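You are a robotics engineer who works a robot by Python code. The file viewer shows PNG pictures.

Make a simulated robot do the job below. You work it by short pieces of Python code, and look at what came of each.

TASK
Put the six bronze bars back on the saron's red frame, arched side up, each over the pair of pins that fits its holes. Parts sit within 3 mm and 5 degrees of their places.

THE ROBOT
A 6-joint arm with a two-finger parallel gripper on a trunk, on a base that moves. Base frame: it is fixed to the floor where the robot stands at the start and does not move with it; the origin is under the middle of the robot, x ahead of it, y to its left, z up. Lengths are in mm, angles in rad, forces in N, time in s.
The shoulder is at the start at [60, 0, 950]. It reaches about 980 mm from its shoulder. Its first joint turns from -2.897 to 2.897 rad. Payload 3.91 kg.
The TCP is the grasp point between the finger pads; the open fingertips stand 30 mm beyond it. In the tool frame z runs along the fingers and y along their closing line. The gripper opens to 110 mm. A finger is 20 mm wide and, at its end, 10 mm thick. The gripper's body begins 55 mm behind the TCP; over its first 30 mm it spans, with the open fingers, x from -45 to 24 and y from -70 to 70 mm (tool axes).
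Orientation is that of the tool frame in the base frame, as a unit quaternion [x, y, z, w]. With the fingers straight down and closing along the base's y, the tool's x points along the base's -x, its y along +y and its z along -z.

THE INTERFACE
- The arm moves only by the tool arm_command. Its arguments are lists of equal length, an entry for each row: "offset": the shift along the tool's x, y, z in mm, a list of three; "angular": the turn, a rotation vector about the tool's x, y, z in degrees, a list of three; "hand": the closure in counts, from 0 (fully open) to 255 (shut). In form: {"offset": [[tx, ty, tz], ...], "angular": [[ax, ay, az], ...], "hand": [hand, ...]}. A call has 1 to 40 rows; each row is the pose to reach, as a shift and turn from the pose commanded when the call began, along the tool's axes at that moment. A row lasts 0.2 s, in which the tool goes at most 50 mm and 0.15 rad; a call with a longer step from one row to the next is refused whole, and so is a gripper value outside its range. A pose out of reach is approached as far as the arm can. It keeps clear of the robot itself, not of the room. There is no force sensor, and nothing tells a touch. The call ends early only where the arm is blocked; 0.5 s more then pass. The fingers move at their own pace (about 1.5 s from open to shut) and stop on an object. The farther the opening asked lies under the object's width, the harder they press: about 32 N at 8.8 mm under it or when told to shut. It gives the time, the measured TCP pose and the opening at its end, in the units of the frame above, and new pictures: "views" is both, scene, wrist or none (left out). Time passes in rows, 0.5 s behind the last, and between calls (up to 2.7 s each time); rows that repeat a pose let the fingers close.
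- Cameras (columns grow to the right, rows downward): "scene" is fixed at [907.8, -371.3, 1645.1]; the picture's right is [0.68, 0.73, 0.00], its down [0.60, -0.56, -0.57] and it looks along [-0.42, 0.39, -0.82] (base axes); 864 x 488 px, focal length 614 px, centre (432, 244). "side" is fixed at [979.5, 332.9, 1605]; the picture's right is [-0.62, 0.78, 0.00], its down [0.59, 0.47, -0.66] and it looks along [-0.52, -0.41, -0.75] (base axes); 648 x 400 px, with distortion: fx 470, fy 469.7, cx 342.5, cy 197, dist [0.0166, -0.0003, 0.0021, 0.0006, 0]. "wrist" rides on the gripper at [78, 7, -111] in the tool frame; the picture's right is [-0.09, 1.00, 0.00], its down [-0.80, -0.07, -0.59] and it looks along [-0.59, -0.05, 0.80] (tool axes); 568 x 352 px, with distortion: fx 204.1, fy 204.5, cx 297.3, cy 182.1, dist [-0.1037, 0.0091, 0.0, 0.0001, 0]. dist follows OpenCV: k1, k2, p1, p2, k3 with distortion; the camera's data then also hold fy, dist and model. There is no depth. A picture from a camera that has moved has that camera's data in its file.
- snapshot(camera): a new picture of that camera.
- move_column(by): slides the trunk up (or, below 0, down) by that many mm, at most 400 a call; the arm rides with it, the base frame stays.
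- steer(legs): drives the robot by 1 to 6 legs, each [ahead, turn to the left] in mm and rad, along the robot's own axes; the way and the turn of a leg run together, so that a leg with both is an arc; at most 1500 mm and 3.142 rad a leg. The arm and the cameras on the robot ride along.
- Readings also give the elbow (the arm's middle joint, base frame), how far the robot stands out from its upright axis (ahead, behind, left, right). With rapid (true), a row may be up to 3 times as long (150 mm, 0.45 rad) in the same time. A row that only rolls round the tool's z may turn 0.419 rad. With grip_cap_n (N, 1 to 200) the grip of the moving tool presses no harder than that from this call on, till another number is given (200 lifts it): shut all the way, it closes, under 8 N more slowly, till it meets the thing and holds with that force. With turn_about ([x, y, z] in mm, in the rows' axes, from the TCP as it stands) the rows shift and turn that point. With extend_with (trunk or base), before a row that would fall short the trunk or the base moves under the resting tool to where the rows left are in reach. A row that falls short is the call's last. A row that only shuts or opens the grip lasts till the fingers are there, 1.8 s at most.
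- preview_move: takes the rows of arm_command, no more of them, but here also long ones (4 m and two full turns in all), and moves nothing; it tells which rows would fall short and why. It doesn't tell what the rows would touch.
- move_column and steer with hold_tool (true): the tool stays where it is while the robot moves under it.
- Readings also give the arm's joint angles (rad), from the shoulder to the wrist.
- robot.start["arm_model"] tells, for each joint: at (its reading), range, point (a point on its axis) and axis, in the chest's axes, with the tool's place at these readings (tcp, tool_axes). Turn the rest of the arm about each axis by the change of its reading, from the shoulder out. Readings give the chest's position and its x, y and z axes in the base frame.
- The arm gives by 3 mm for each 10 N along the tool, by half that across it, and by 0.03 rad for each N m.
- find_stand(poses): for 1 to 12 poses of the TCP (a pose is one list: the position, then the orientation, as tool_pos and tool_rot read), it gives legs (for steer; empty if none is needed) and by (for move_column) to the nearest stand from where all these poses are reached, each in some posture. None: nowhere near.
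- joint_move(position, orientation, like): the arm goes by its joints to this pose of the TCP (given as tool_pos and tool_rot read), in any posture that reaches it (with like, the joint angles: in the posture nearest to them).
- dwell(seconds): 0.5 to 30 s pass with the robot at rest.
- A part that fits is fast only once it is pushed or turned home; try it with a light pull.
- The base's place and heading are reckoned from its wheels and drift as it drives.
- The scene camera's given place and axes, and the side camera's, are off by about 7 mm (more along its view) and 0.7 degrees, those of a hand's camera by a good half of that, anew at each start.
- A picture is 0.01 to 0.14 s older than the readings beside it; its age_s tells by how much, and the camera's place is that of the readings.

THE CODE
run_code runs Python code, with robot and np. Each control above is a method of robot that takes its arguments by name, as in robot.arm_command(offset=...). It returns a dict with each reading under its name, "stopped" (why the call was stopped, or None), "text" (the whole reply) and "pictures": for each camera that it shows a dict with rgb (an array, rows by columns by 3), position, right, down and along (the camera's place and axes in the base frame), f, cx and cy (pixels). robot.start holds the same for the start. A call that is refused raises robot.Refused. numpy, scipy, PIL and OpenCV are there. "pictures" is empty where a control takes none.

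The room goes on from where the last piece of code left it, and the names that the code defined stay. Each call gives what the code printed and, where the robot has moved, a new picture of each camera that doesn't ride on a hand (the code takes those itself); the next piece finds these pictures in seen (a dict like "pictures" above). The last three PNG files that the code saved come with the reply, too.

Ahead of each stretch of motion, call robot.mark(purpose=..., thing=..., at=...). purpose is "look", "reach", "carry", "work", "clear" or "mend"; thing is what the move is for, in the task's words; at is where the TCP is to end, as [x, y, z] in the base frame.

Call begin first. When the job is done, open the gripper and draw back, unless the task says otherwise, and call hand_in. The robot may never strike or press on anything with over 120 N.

Request:
begin()

```text
The code runs in /workdir/runs/start0.
clock: 0.0
tool_pos: [341.5, -242.8, 1121.5]
tool_rot: [0.0, 1.0, -0.001, 0.0]
gripper_width: 109.7
joint angles: [0.71, -0.093, 0.0, 1.833, 0.0, 1.403, -0.71]
elbow: [58.8, 0.1, 1350.0]
trunk travel left (down, up): [-375.0, 235.0]
robot x, y, heading: [-2.0, -1.2, -0.004]
stands out: [396.0, 260.0, 263.0, 312.0]
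chest position: [-0.3, 0.8, 950.5]
chest axes: [[1.0, 0.0, 0.0], [0.0, 1.0, 0.0], [0.0, 0.0, 1.0]]
at 0 s; pictures: scene, side
```

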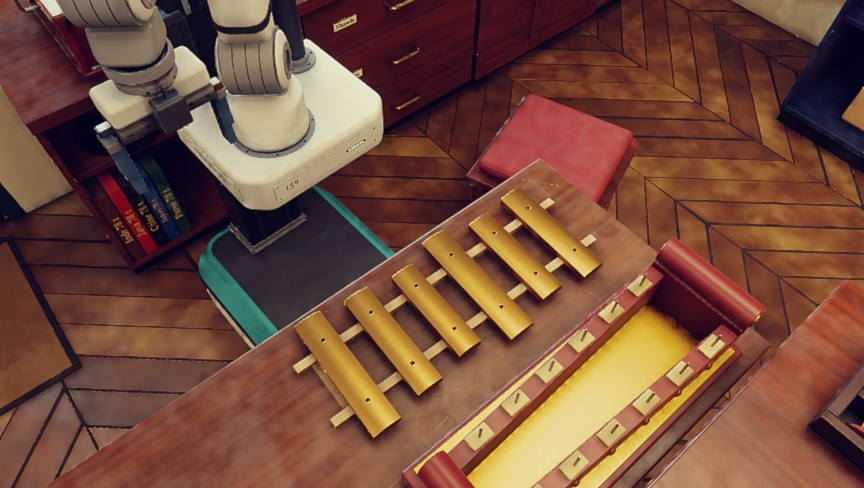

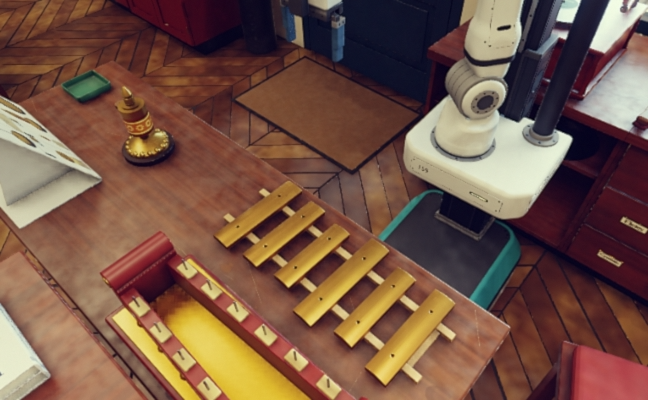

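```python
import json, pickle
from PIL import Image
s=robot.start
print(s.keys())
for k,v in s.items():
    if k not in('pictures',): print(k,v)
for c,p in s['pictures'].items():
    print(c,{k:v for k,v in p.items() if k!='rgb'},p['rgb'].shape)
P0=s['pictures']
Image.fromarray(P0['scene']['rgb']).resize((1728,976),Image.LANCZOS).save('scene0.png')
Image.fromarray(P0['side']['rgb']).resize((1944,1200),Image.LANCZOS).save('side0.png')
w=robot.snapshot(camera='wrist')
print(w.keys())
print({k:v for k,v in w['pictures']['wrist'].items() if k!='rgb'})
Image.fromarray(w['pictures']['wrist']['rgb']).resize((1704,1056),Image.LANCZOS).save('wrist0.png')
```

```text
dict_keys(['stopped', 'text', 'clock', 'tool_pos', 'tool_rot', 'gripper_width', 'joint angles', 'elbow', 'trunk travel left (down, up)', 'robot x, y, heading', 'stands out', 'chest position', 'chest axes', 'pictures', 'arm_model'])
stopped None
text clock: 0.0
tool_pos: [341.5, -242.8, 1121.5]
tool_rot: [0.0, 1.0, -0.001, 0.0]
gripper_width: 109.7
joint angles: [0.71, -0.093, 0.0, 1.833, 0.0, 1.403, -0.71]
elbow: [58.8, 0.1, 1350.0]
trunk travel left (down, up): [-375.0, 235.0]
robot x, y, heading: [-2.0, -1.2, -0.004]
stands out: [396.0, 260.0, 263.0, 312.0]
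chest position: [-0.3, 0.8, 950.5]
chest axes: [[1.0, 0.0, 0.0], [0.0, 1.0, 0.0], [0.0, 0.0, 1.0]]
clock 0.0
tool_pos [341.5, -242.8, 1121.5]
tool_rot [0.0, 1.0, -0.001, 0.0]
gripper_width 109.7
joint angles [0.71, -0.093, 0.0, 1.833, 0.0, 1.403, -0.71]
elbow [58.8, 0.1, 1350.0]
trunk travel left (down, up) [-375.0, 235.0]
robot x, y, heading [-2.0, -1.2, -0.004]
stands out [396.0, 260.0, 263.0, 312.0]
chest position [-0.3, 0.8, 950.5]
chest axes [[1.0, 0.0, 0.0], [0.0, 1.0, 0.0], [0.0, 0.0, 1.0]]
arm_model {'at': [0.71087, -0.0932, 0.0, 1.83242, -0.00017, 1.40237, -0.71087], 'range': [[-2.86234, 2.86234], [-1.46608, 2.05949], [0.0, 0.0], [0.03491, 2.56563], [-2.86234, 2.86234], [-2.00713, 2.00713], [-3.00197, 3.00197]], 'point': [[60.0, 0.0, -159.8], [60.0, 0.0, 0.2], [51.5, 7.3, 119.6], [60.3, -0.3, 401.9], [153.5, -80.6, 419.4], [341.5, -242.4, 377.2], [341.5, -242.4, 307.2]], 'axis': [[0.0, 0.0, -1.0], [0.6525, 0.7578, 0.0], [0.0, 0.0, 0.0], [0.6525, 0.7578, 0.0], [0.747, -0.6433, -0.1676], [0.6525, 0.7578, -0.0001], [0.0, -0.0001, -1.0]], 'slides': [False, False, False, False, False, False, False], 'tcp': [341.5, -242.5, 172.2], 'tool_axes': [[-1.0, 0.0, 0.0], [0.0, 1.0, -0.0001], [0.0, -0.0001, -1.0]]}
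scene {'position': array([ 907.8, -371.3, 1645.1]), 'right': array([0.6834, 0.73  , 0.    ]), 'down': array([ 0.5987, -0.5605, -0.5722]), 'along': array([-0.4177,  0.3911, -0.8201]), 'f': 614.2, 'cx': 432.0, 'cy': 244.0, 'age_s': 0.104} (488, 864, 3)
wrist {'position': array([ 264.6, -234.8, 1233.3]), 'right': array([8.810e-02, 9.961e-01, 4.000e-04]), 'down': array([ 0.8005, -0.071 ,  0.595 ]), 'along': array([ 0.5927, -0.052 , -0.8038]), 'f': 204.1, 'cx': 297.3, 'cy': 182.1, 'fy': 204.5, 'dist': array([-1.037e-01,  9.100e-03,  0.000e+00,  1.000e-04,  0.000e+00]), 'model': 'radial', 'age_s': 0.08} (352, 568, 3)
side {'position': array([ 979.5,  332.9, 1605. ]), 'right': array([-0.6222,  0.7828,  0.    ]), 'down': array([ 0.5861,  0.4658, -0.663 ]), 'along': array([-0.519 , -0.4125, -0.7486]), 'f': 470.0, 'cx': 342.5, 'cy': 197.0, 'fy': 469.7, 'dist': array([ 0.0166, -0.0003,  0.0021,  0.0006,  0.    ]), 'model': 'radial', 'age_s': 0.084} (400, 648, 3)
dict_keys(['stopped', 'text', 'taken', 'pictures'])
{'position': array([ 264.6, -234.8, 1233.3]), 'right': array([8.810e-02, 9.961e-01, 4.000e-04]), 'down': array([ 0.8005, -0.071 ,  0.595 ]), 'along': array([ 0.5927, -0.052 , -0.8038]), 'f': 204.1, 'cx': 297.3, 'cy': 182.1, 'fy': 204.5, 'dist': array([-1.037e-01,  9.100e-03,  0.000e+00,  1.000e-04,  0.000e+00]), 'model': 'radial', 'age_s': 0.08}
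at 0 s; pictures: scene0.png, side0.png, wrist0.png
```

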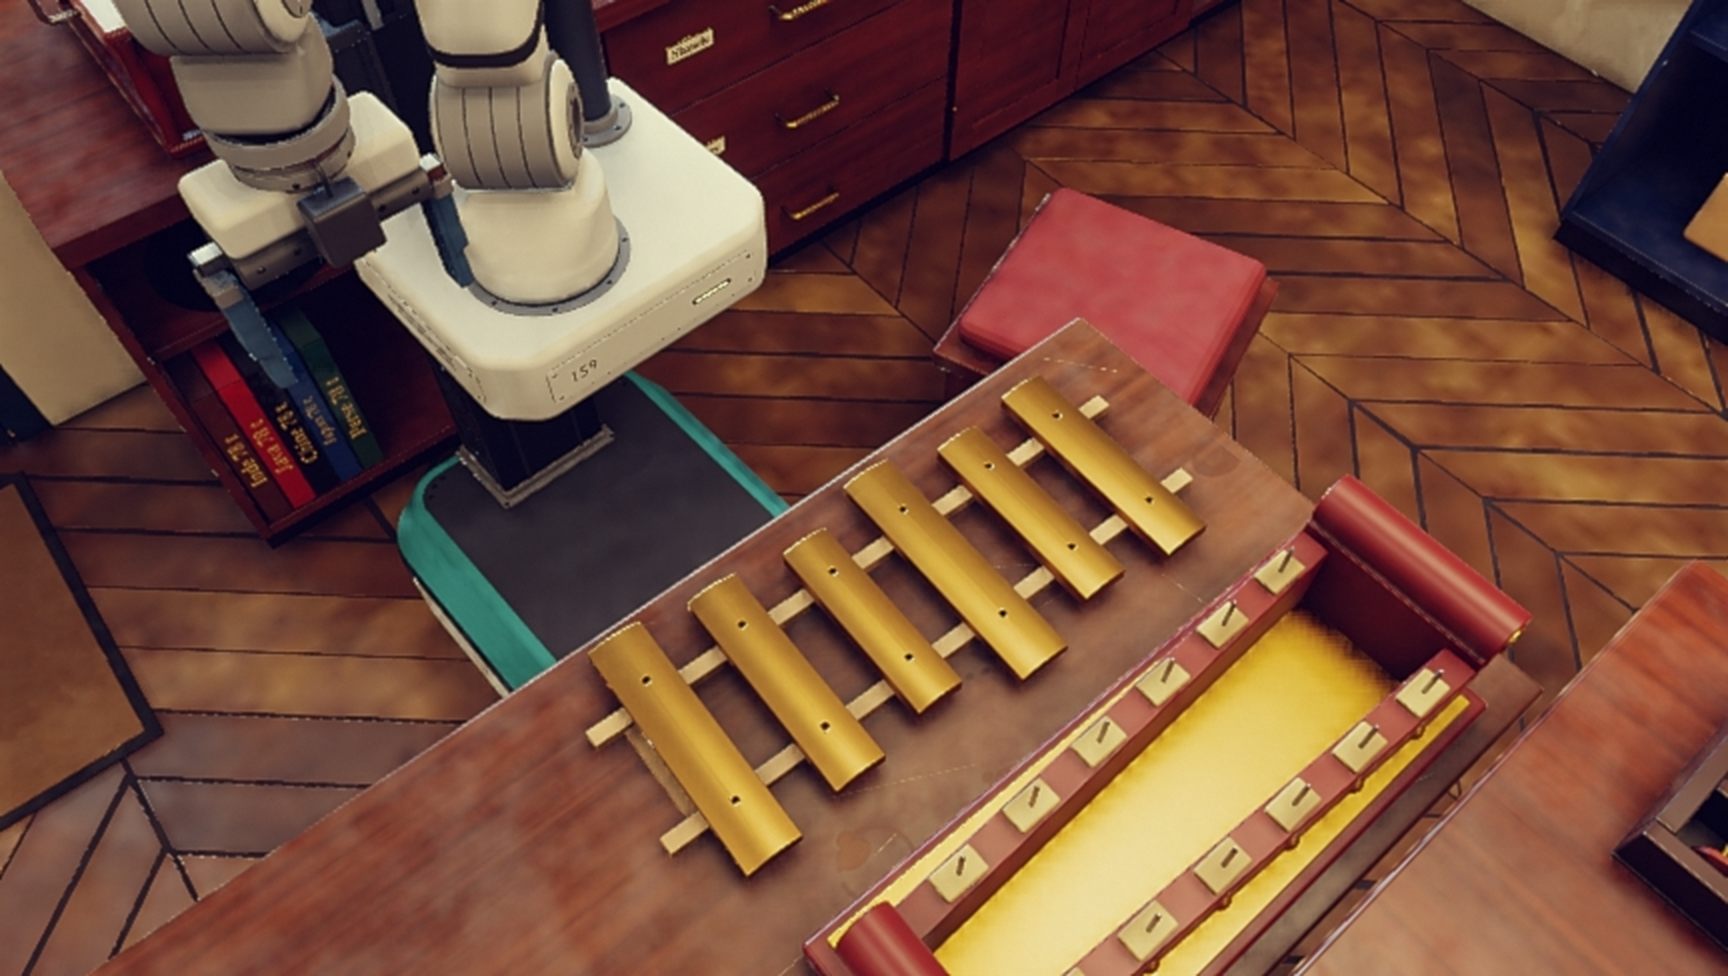

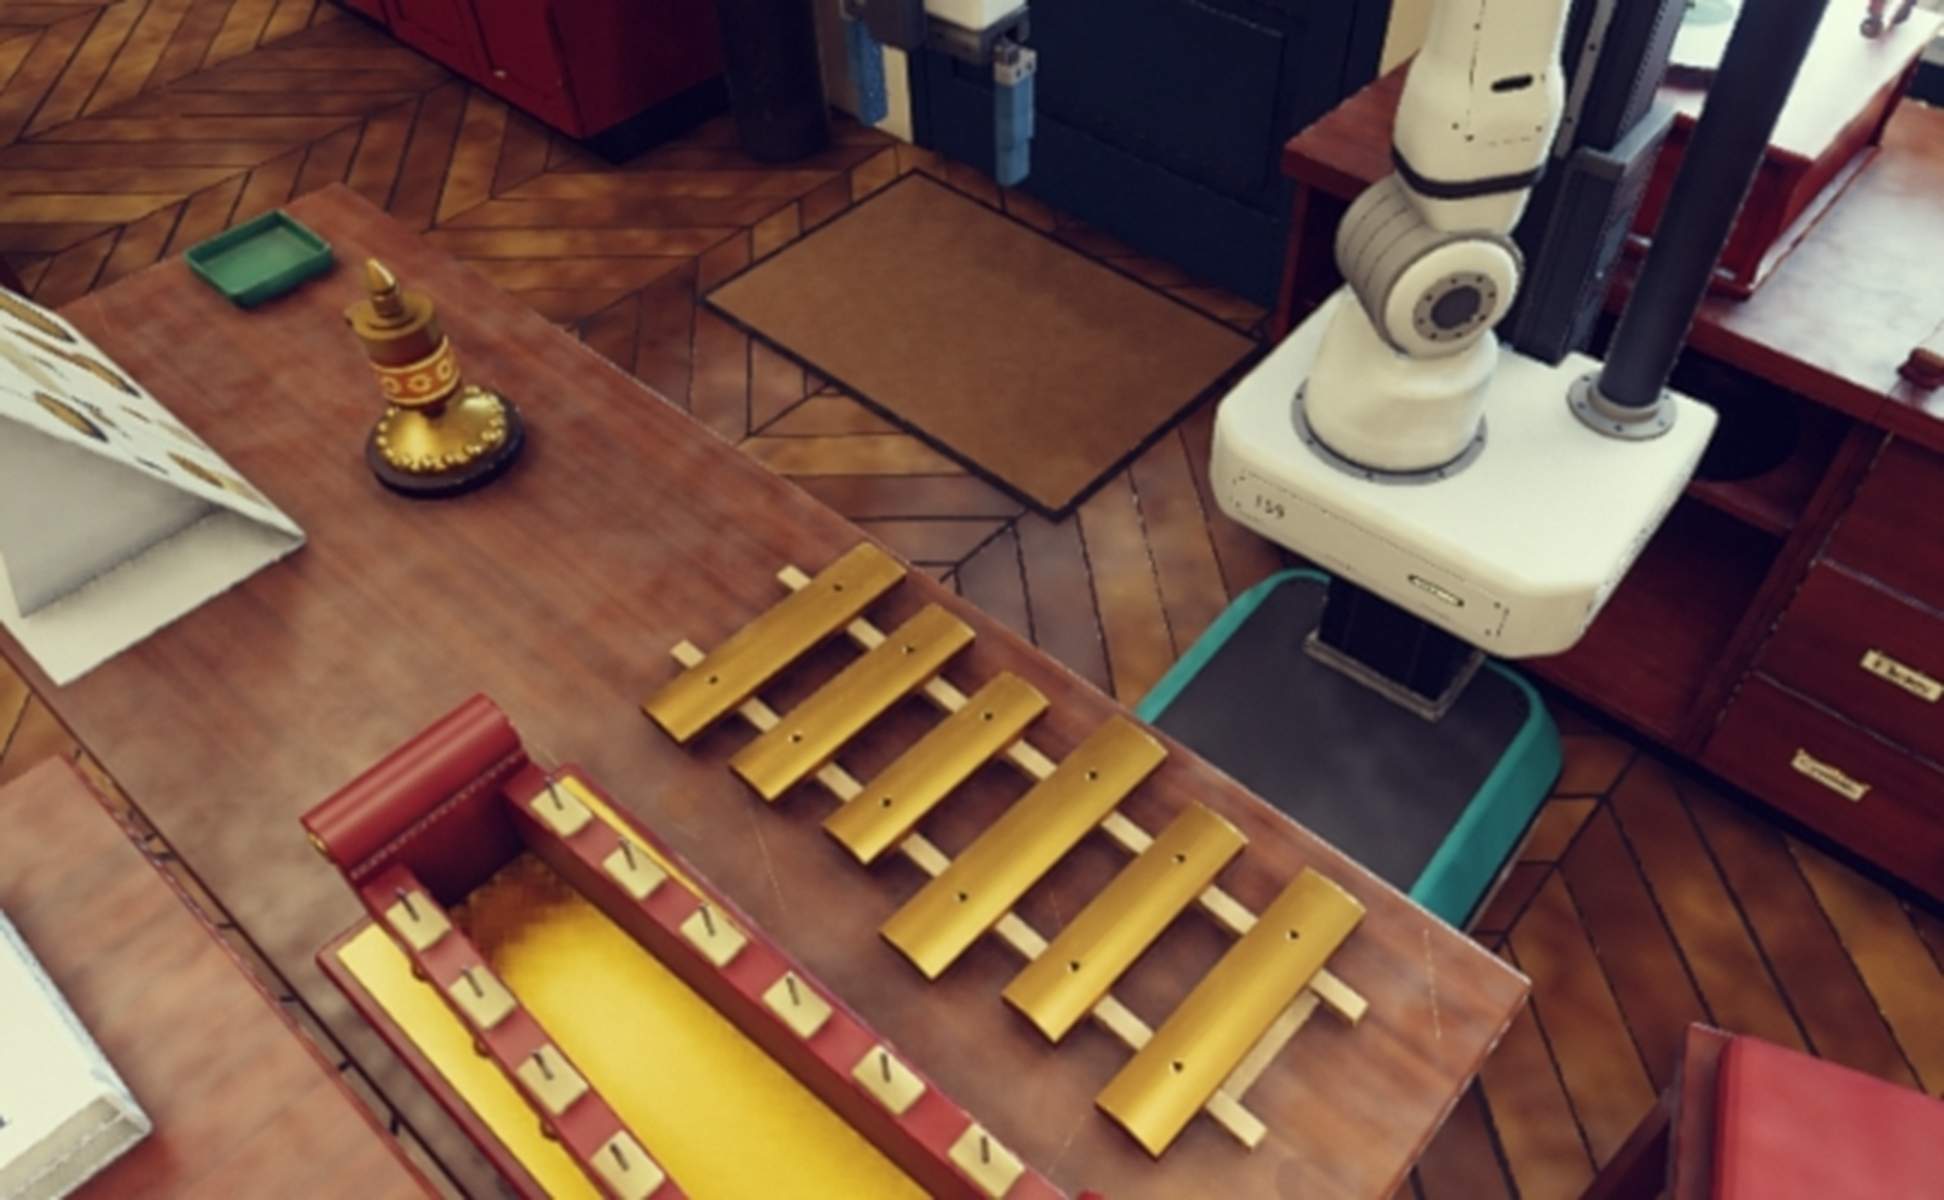

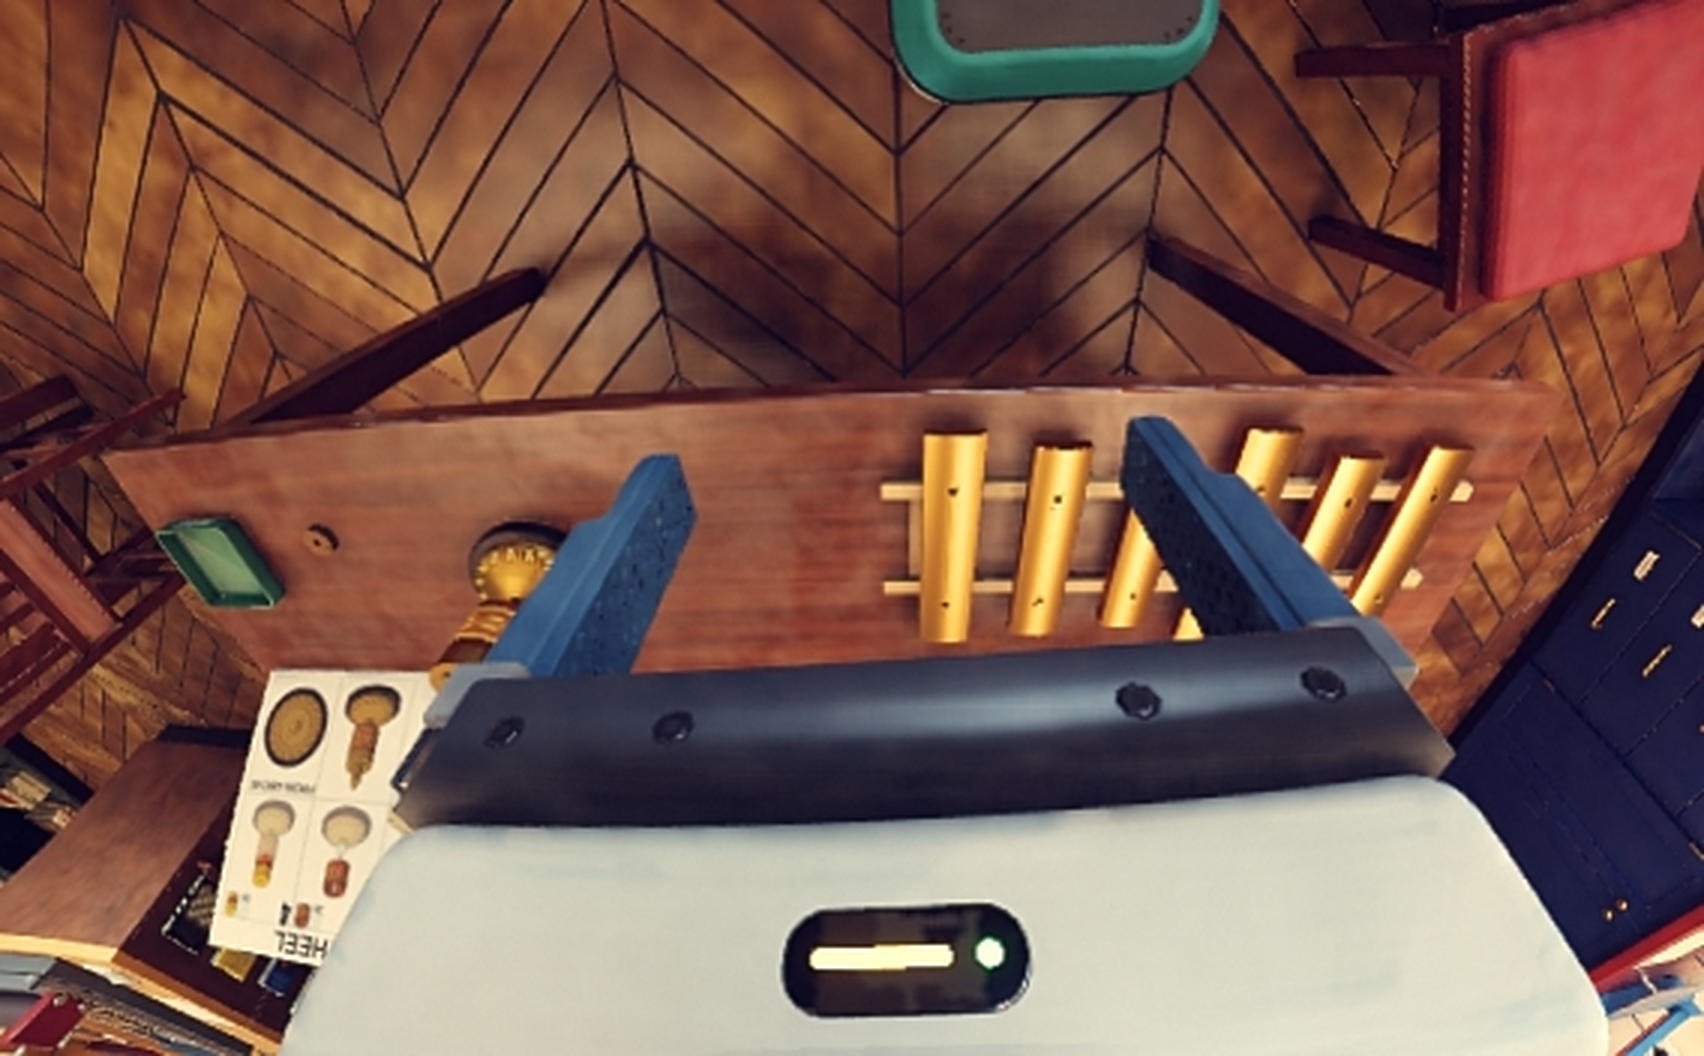

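```python
import cv2
def crop(p,x0,y0,x1,y1,sc,name=None,grid=10):
    im=p['rgb'] if isinstance(p,dict) else p
    c=np.ascontiguousarray(im[y0:y1,x0:x1])
    big=cv2.resize(c,None,fx=sc,fy=sc,interpolation=cv2.INTER_CUBIC)
    if grid:
        for x in range((x0//grid+1)*grid,x1,grid):
            X=int((x-x0+0.5)*sc)
            cv2.line(big,(X,0),(X,8),(0,255,255),1)
            if x%(grid*2)==0: cv2.putText(big,str(x),(X-12,22),cv2.FONT_HERSHEY_SIMPLEX,0.4,(0,255,255),1)
        for y in range((y0//grid+1)*grid,y1,grid):
            Y=int((y-y0+0.5)*sc)
            cv2.line(big,(0,Y),(8,Y),(0,255,255),1)
            if y%(grid*2)==0: cv2.putText(big,str(y),(10,Y+4),cv2.FONT_HERSHEY_SIMPLEX,0.4,(0,255,255),1)
    if name: Image.fromarray(big).save(name)
    return big
crop(P0['scene'],280,175,620,450,5,'a.png')
crop(P0['scene'],440,230,780,488,5,'b.png')
crop(P0['side'],90,220,360,400,6,'c.png')
```

```text
at 0 s; pictures: a.png, b.png, c.png
```

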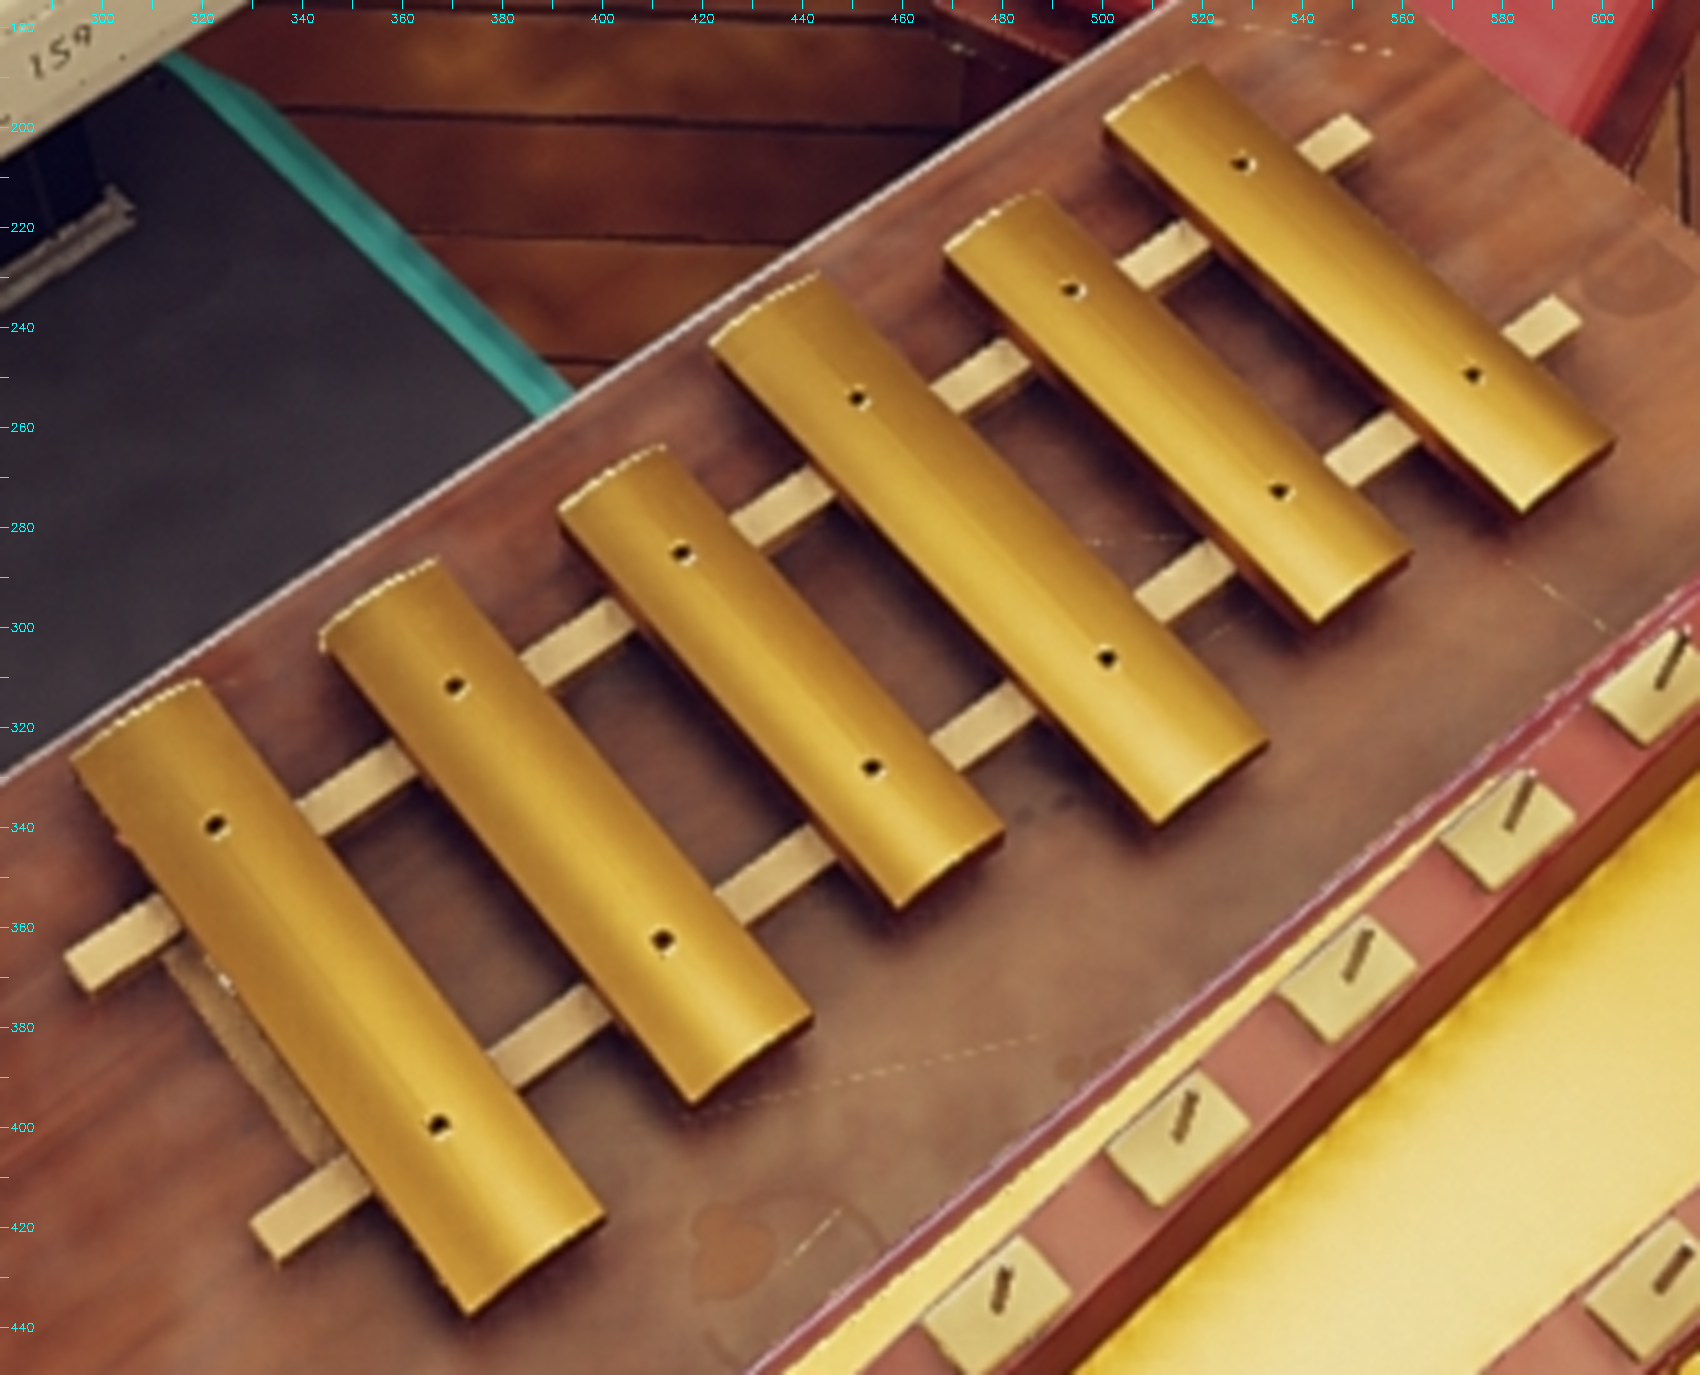

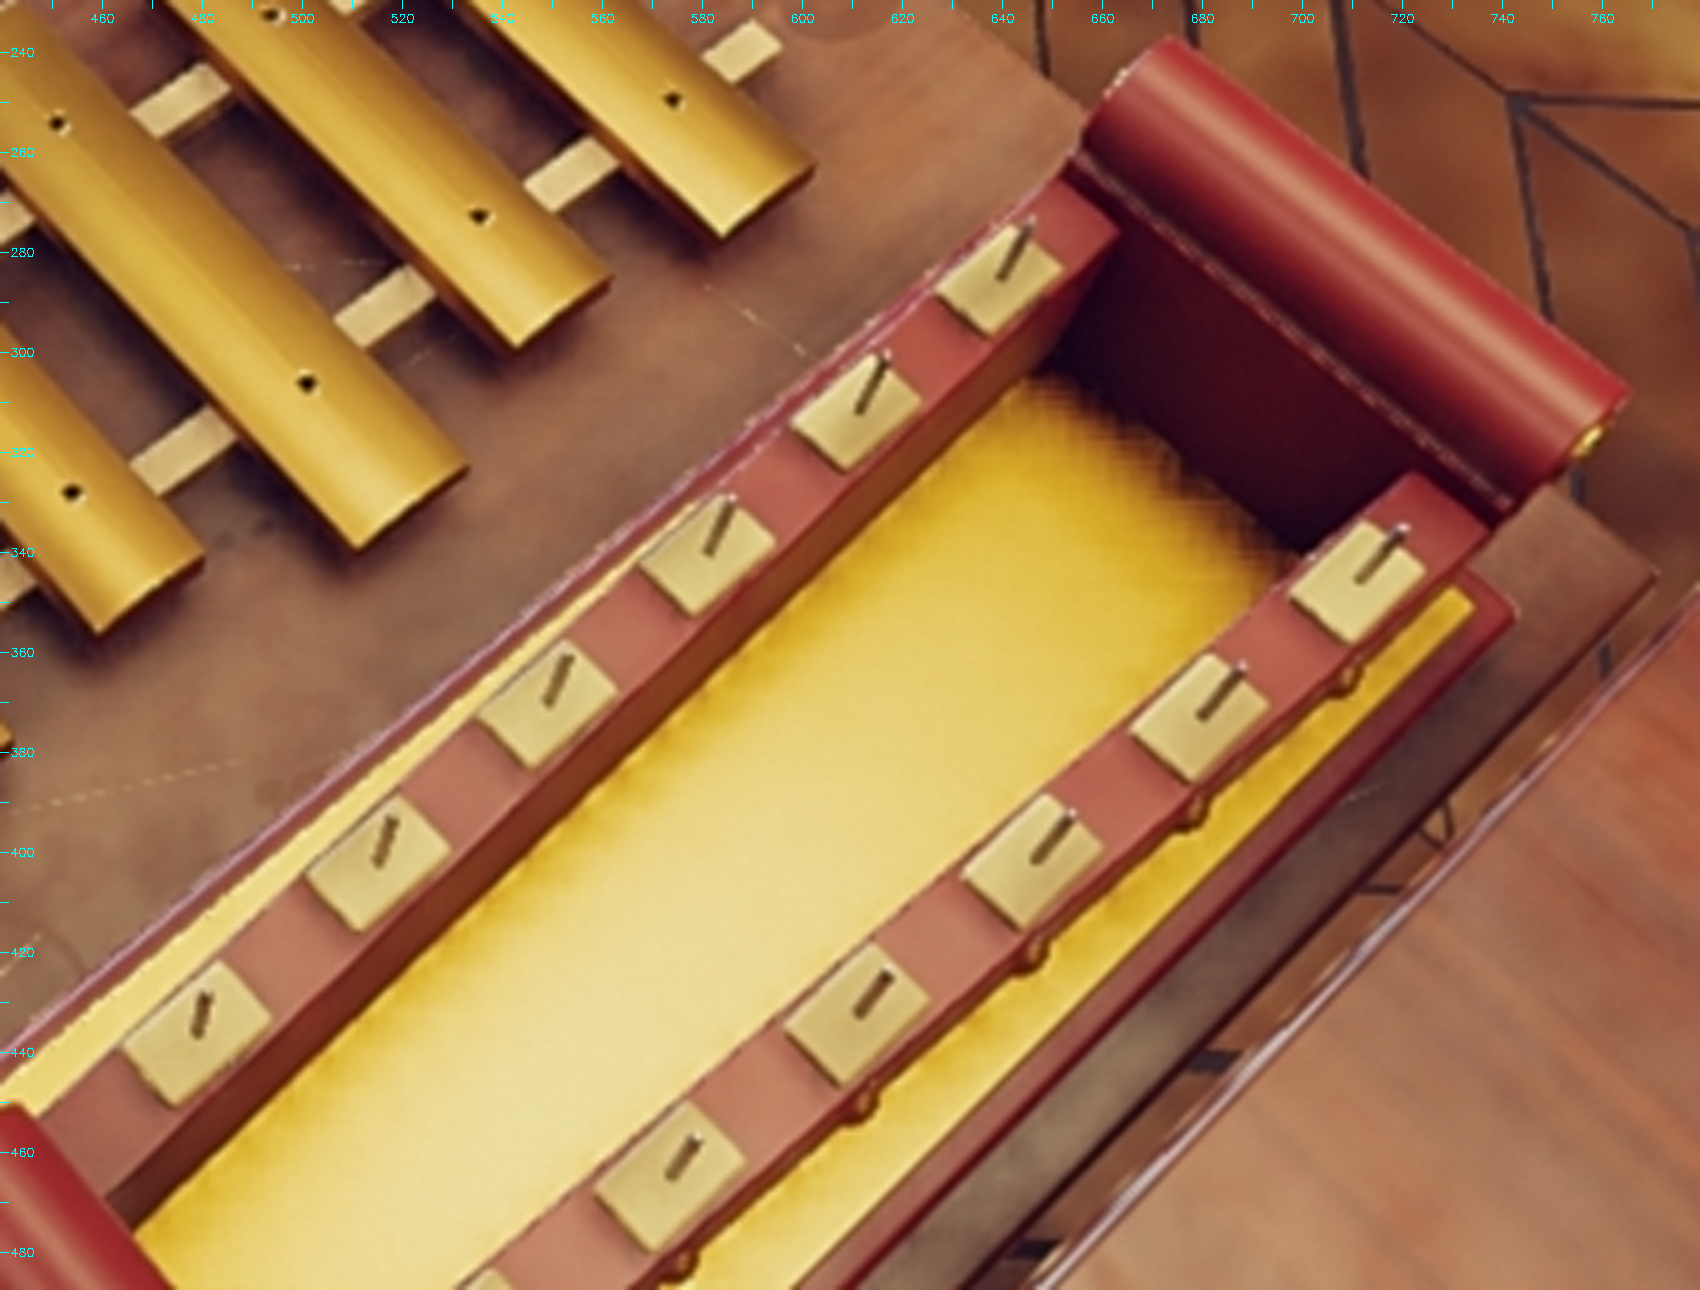

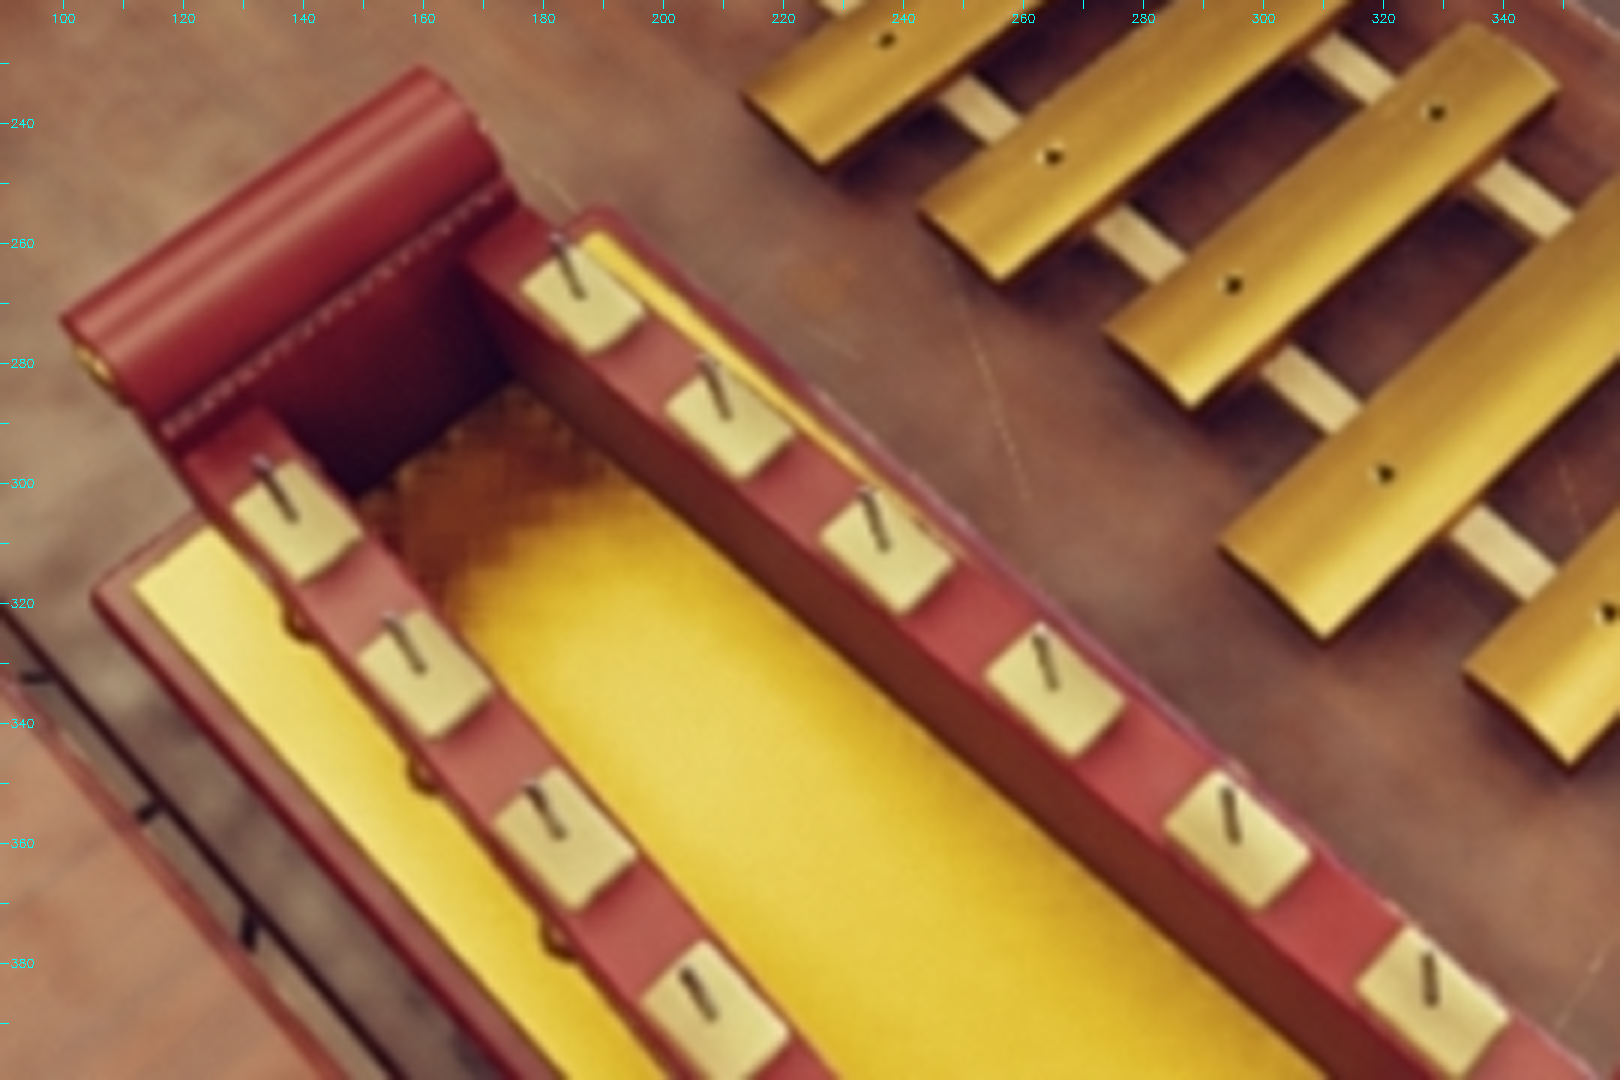

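```python
from scipy.spatial.transform import Rotation as Rot
from scipy.optimize import least_squares
np.set_printoptions(precision=2,suppress=True,linewidth=160)
def camK(p):
    return p['f'],p.get('fy',p['f']),p['cx'],p['cy'],np.array(p.get('dist',np.zeros(5)),float)
def camR(p):
    R=np.array([p['right'],p['down'],p['along']],float)
    U,S,Vt=np.linalg.svd(R); return U@Vt
def proj(p,X):
    X=np.atleast_2d(np.array(X,float))
    fx,fy,cx,cy,d=camK(p)
    Y=(X-p['position'])@camR(p).T
    x=Y[:,0]/Y[:,2]; y=Y[:,1]/Y[:,2]; r2=x*x+y*y
    k=1+d[0]*r2+d[1]*r2**2+d[4]*r2**3
    xd=x*k+2*d[2]*x*y+d[3]*(r2+2*x*x); yd=y*k+d[2]*(r2+2*y*y)+2*d[3]*x*y
    return np.stack([fx*xd+cx-0.5,fy*yd+cy-0.5],1)   # pixel index coords
def ray(p,uv):
    uv=np.atleast_2d(np.array(uv,float))
    fx,fy,cx,cy,d=camK(p)
    xd=(uv[:,0]+0.5-cx)/fx; yd=(uv[:,1]+0.5-cy)/fy
    x=xd.copy(); y=yd.copy()
    for i in range(60):
        r2=x*x+y*y;k=1+d[0]*r2+d[1]*r2**2+d[4]*r2**3
        x=(xd-2*d[2]*x*y-d[3]*(r2+2*x*x))/k; y=(yd-d[2]*(r2+2*y*y)-2*d[3]*x*y)/k
    v=np.stack([x,y,np.ones_like(x)],1)@camR(p)
    return v/np.linalg.norm(v,axis=1,keepdims=True)
def onz(p,uv,z):
    v=ray(p,uv); t=(z-p['position'][2])/v[:,2]
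    return p['position']+v*t[:,None]
def tri(obs):
    A=np.zeros((3,3));b=np.zeros(3)
    for p,uv in obs:
        v=ray(p,uv)[0]; M=np.eye(3)-np.outer(v,v); A+=M; b+=M@p['position']
    X=np.linalg.solve(A,b)
    return X,[proj(p,X)[0]-uv for p,uv in obs]
def darkc(p,uv,r=3):
    im=p['rgb'].astype(float); g=im[...,0]*0.5+im[...,1]*0.5
    u,v=int(round(uv[0])),int(round(uv[1]))
    w=g[v-r:v+r+1,u-r:u+r+1]
    j,i=np.unravel_index(w.argmin(),w.shape); u+=i-r; v+=j-r
    w=g[v-r:v+r+1,u-r:u+r+1]
    bg=np.median(w); W=np.clip(bg*0.9-w,0,None)
    yy,xx=np.mgrid[-r:r+1,-r:r+1]
    return np.array([u+(W*xx).sum()/W.sum(),v+(W*yy).sum()/W.sum()])
sc=P0['scene'];sd=P0['side'];wr0=P0['wrist']
Hsc=[[(323,340),(367,399.5)],[(370.5,311.5),(412,362.5)],[(416,285),(454,328)],[(451,254),(501,306)],[(494,232),(535.5,272.5)],[(527.5,207),(574,249.5)]]
Hsd=[[(279,196),(237.5,226.5)],[(302.5,216),(265,246)],[(329,238.5),(295,267)],[(363.5,258),(320.5,298.5)],[(393,286),(358,321.5)],[(430.5,311),(392.5,355)]]
Hsc=np.array([[darkc(sc,h) for h in b] for b in Hsc]);Hsd=np.array([[darkc(sd,h) for h in b] for b in Hsd])
for i in range(6):
    Xs=[]
    for j in range(2):
        X,r=tri([(sc,Hsc[i,j]),(sd,Hsd[i,j])]);Xs.append(X);print(i,j,Hsc[i,j],Hsd[i,j],X,r)
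    d=Xs[1]-Xs[0];print('   len',np.linalg.norm(d),np.degrees(np.arctan2(d[1],d[0])))
# pins: base, tip
def fromcrop(x,y,x0,y0,s): return (x0+x/s-0.5,y0+y/s-0.5)
Psc_near=[((197,1036),(207,990)),((379,866),(393,815)),((549,706),(569,652)),((707,555),(731,497)),((860,413),(886,353)),((1001,279),(1030,219))]
Psc_far=[None,None,((672,1178),(697,1136)),((858,1017),(888,970)),((1035,863),(1071,813)),((1201,718),(1243,665)),((1359,582),(1402,528))]
Psd_near=[((580,298),(557,238)),((727,418),(708,360)),((884,550),(867,490)),((1053,689),(1040,633)),((1235,843),(1227,785)),((1431,1005),(1429,952))]
Psd_far=[((294,521),(261,460)),((423,673),(392,616)),((561,838),(533,785)),((713,1020),(686,968))]
for i in range(6):
    for j in range(2):
        X,r=tri([(sc,fromcrop(*Psc_near[i][j],440,230,5)),(sd,fromcrop(*Psd_near[i][j],90,220,6))]);print('near',i,j,X,r)
for i in range(1,4):
    for j in range(2):
        X,r=tri([(sc,fromcrop(*Psc_far[i+1][j],440,230,5)),(sd,fromcrop(*Psd_far[i][j],90,220,6))]);print('far',i,j,X,r)
crop(sd,200,170,470,400,6,'a.png')
```

```text
0 0 [322.47 339.5 ] [278.85 195.53] [ 511.31 -214.64  818.54] [array([2.7 , 4.32]), array([ 2.12, -2.58])]
0 1 [367.19 399.46] [237.06 225.91] [ 627.65 -224.84  817.3 ] [array([3.43, 5.19]), array([ 2.8 , -2.99])]
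   len 116.79665816196179 -5.010878156284457
1 0 [370.38 311.67] [302.95 216.23] [ 522.58 -132.84  817.37] [array([2.4 , 3.82]), array([ 2.01, -2.45])]
1 1 [412.08 362.51] [265.12 245.77] [ 628.13 -141.91  816.53] [array([3.  , 4.45]), array([ 2.55, -2.81])]
   len 105.94257931543399 -4.9117041578860725
2 0 [415.8  285.04] [329.02 238.43] [534.16 -50.6  817.41] [array([2.11, 3.34]), array([ 1.87, -2.31])]
2 1 [453.95 327.96] [295.15 267.09] [628.83 -58.76 816.36] [array([2.62, 3.83]), array([ 2.32, -2.65])]
   len 95.02407706247543 -4.926523889305736
3 0 [450.96 254.1 ] [363.94 257.93] [526.02  33.22 811.77] [array([1.63, 2.61]), array([ 1.55, -1.94])]
3 1 [500.99 306.19] [320.52 298.48] [648.73  23.09 809.73] [array([2.36, 3.33]), array([ 2.18, -2.53])]
   len 123.13713512429256 -4.719716158573523
4 0 [493.74 232.37] [393.15 285.54] [543.11 115.73 812.43] [array([1.4 , 2.23]), array([ 1.42, -1.79])]
4 1 [535.35 272.74] [357.81 321.49] [643.85 107.29 811.03] [array([1.89, 2.66]), array([ 1.84, -2.21])]
   len 101.10236740805084 -4.788455361304906
5 0 [527.64 207.29] [430.86 311.12] [543.28 200.16 808.32] [array([1.04, 1.67]), array([ 1.13, -1.44])]
5 1 [574.11 249.45] [392.09 354.91] [655.45 190.87 806.69] [array([1.66, 2.29]), array([ 1.68, -2.1 ])]
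   len 112.56692059279864 -4.737950767006959
near 0 0 [ 784.08 -168.88  893.87] [array([4.57, 6.07]), array([ 3.91, -3.56])]
near 0 1 [ 783.53 -167.98  925.48] [array([4.64, 6.16]), array([ 3.95, -3.58])]
near 1 0 [ 784.53 -104.3   892.85] [array([4.14, 5.3 ]), array([ 3.61, -3.44])]
near 1 1 [ 783.68 -103.46  924.1 ] [array([4.3, 5.5]), array([ 3.74, -3.55])]
near 2 0 [785.03 -39.24 890.88] [array([3.93, 4.86]), array([ 3.5, -3.5])]
near 2 1 [784.41 -38.93 923.61] [array([3.94, 4.88]), array([ 3.51, -3.49])]
near 3 0 [785.02  25.82 889.16] [array([3.66, 4.41]), array([ 3.34, -3.51])]
near 3 1 [784.49  26.2  921.77] [array([3.84, 4.62]), array([ 3.5 , -3.67])]
near 4 0 [785.82  92.02 887.39] [array([3.39, 3.97]), array([ 3.16, -3.51])]
near 4 1 [784.84  91.56 920.5 ] [array([3.41, 4.01]), array([ 3.2 , -3.53])]
near 5 0 [785.94 157.71 885.83] [array([3.09, 3.54]), array([ 2.96, -3.46])]
near 5 1 [785.1  157.16 918.  ] [array([3.09, 3.56]), array([ 2.97, -3.47])]
far 1 0 [ 885.31 -109.15  890.85] [array([5.58, 6.42]), array([ 4.9 , -4.15])]
far 1 1 [ 884.43 -108.73  922.81] [array([5.71, 6.53]), array([ 5.01, -4.18])]
far 2 0 [891.53 -44.79 889.11] [array([5.38, 5.84]), array([ 4.79, -4.3 ])]
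far 2 1 [890.63 -44.32 920.94] [array([5.63, 6.06]), array([ 5.  , -4.44])]
far 3 0 [897.76  20.7  887.22] [array([5.2 , 5.34]), array([ 4.69, -4.5 ])]
far 3 1 [897.07  20.59 920.21] [array([5.39, 5.49]), array([ 4.87, -4.6 ])]
at 0 s; pictures: a.png
```

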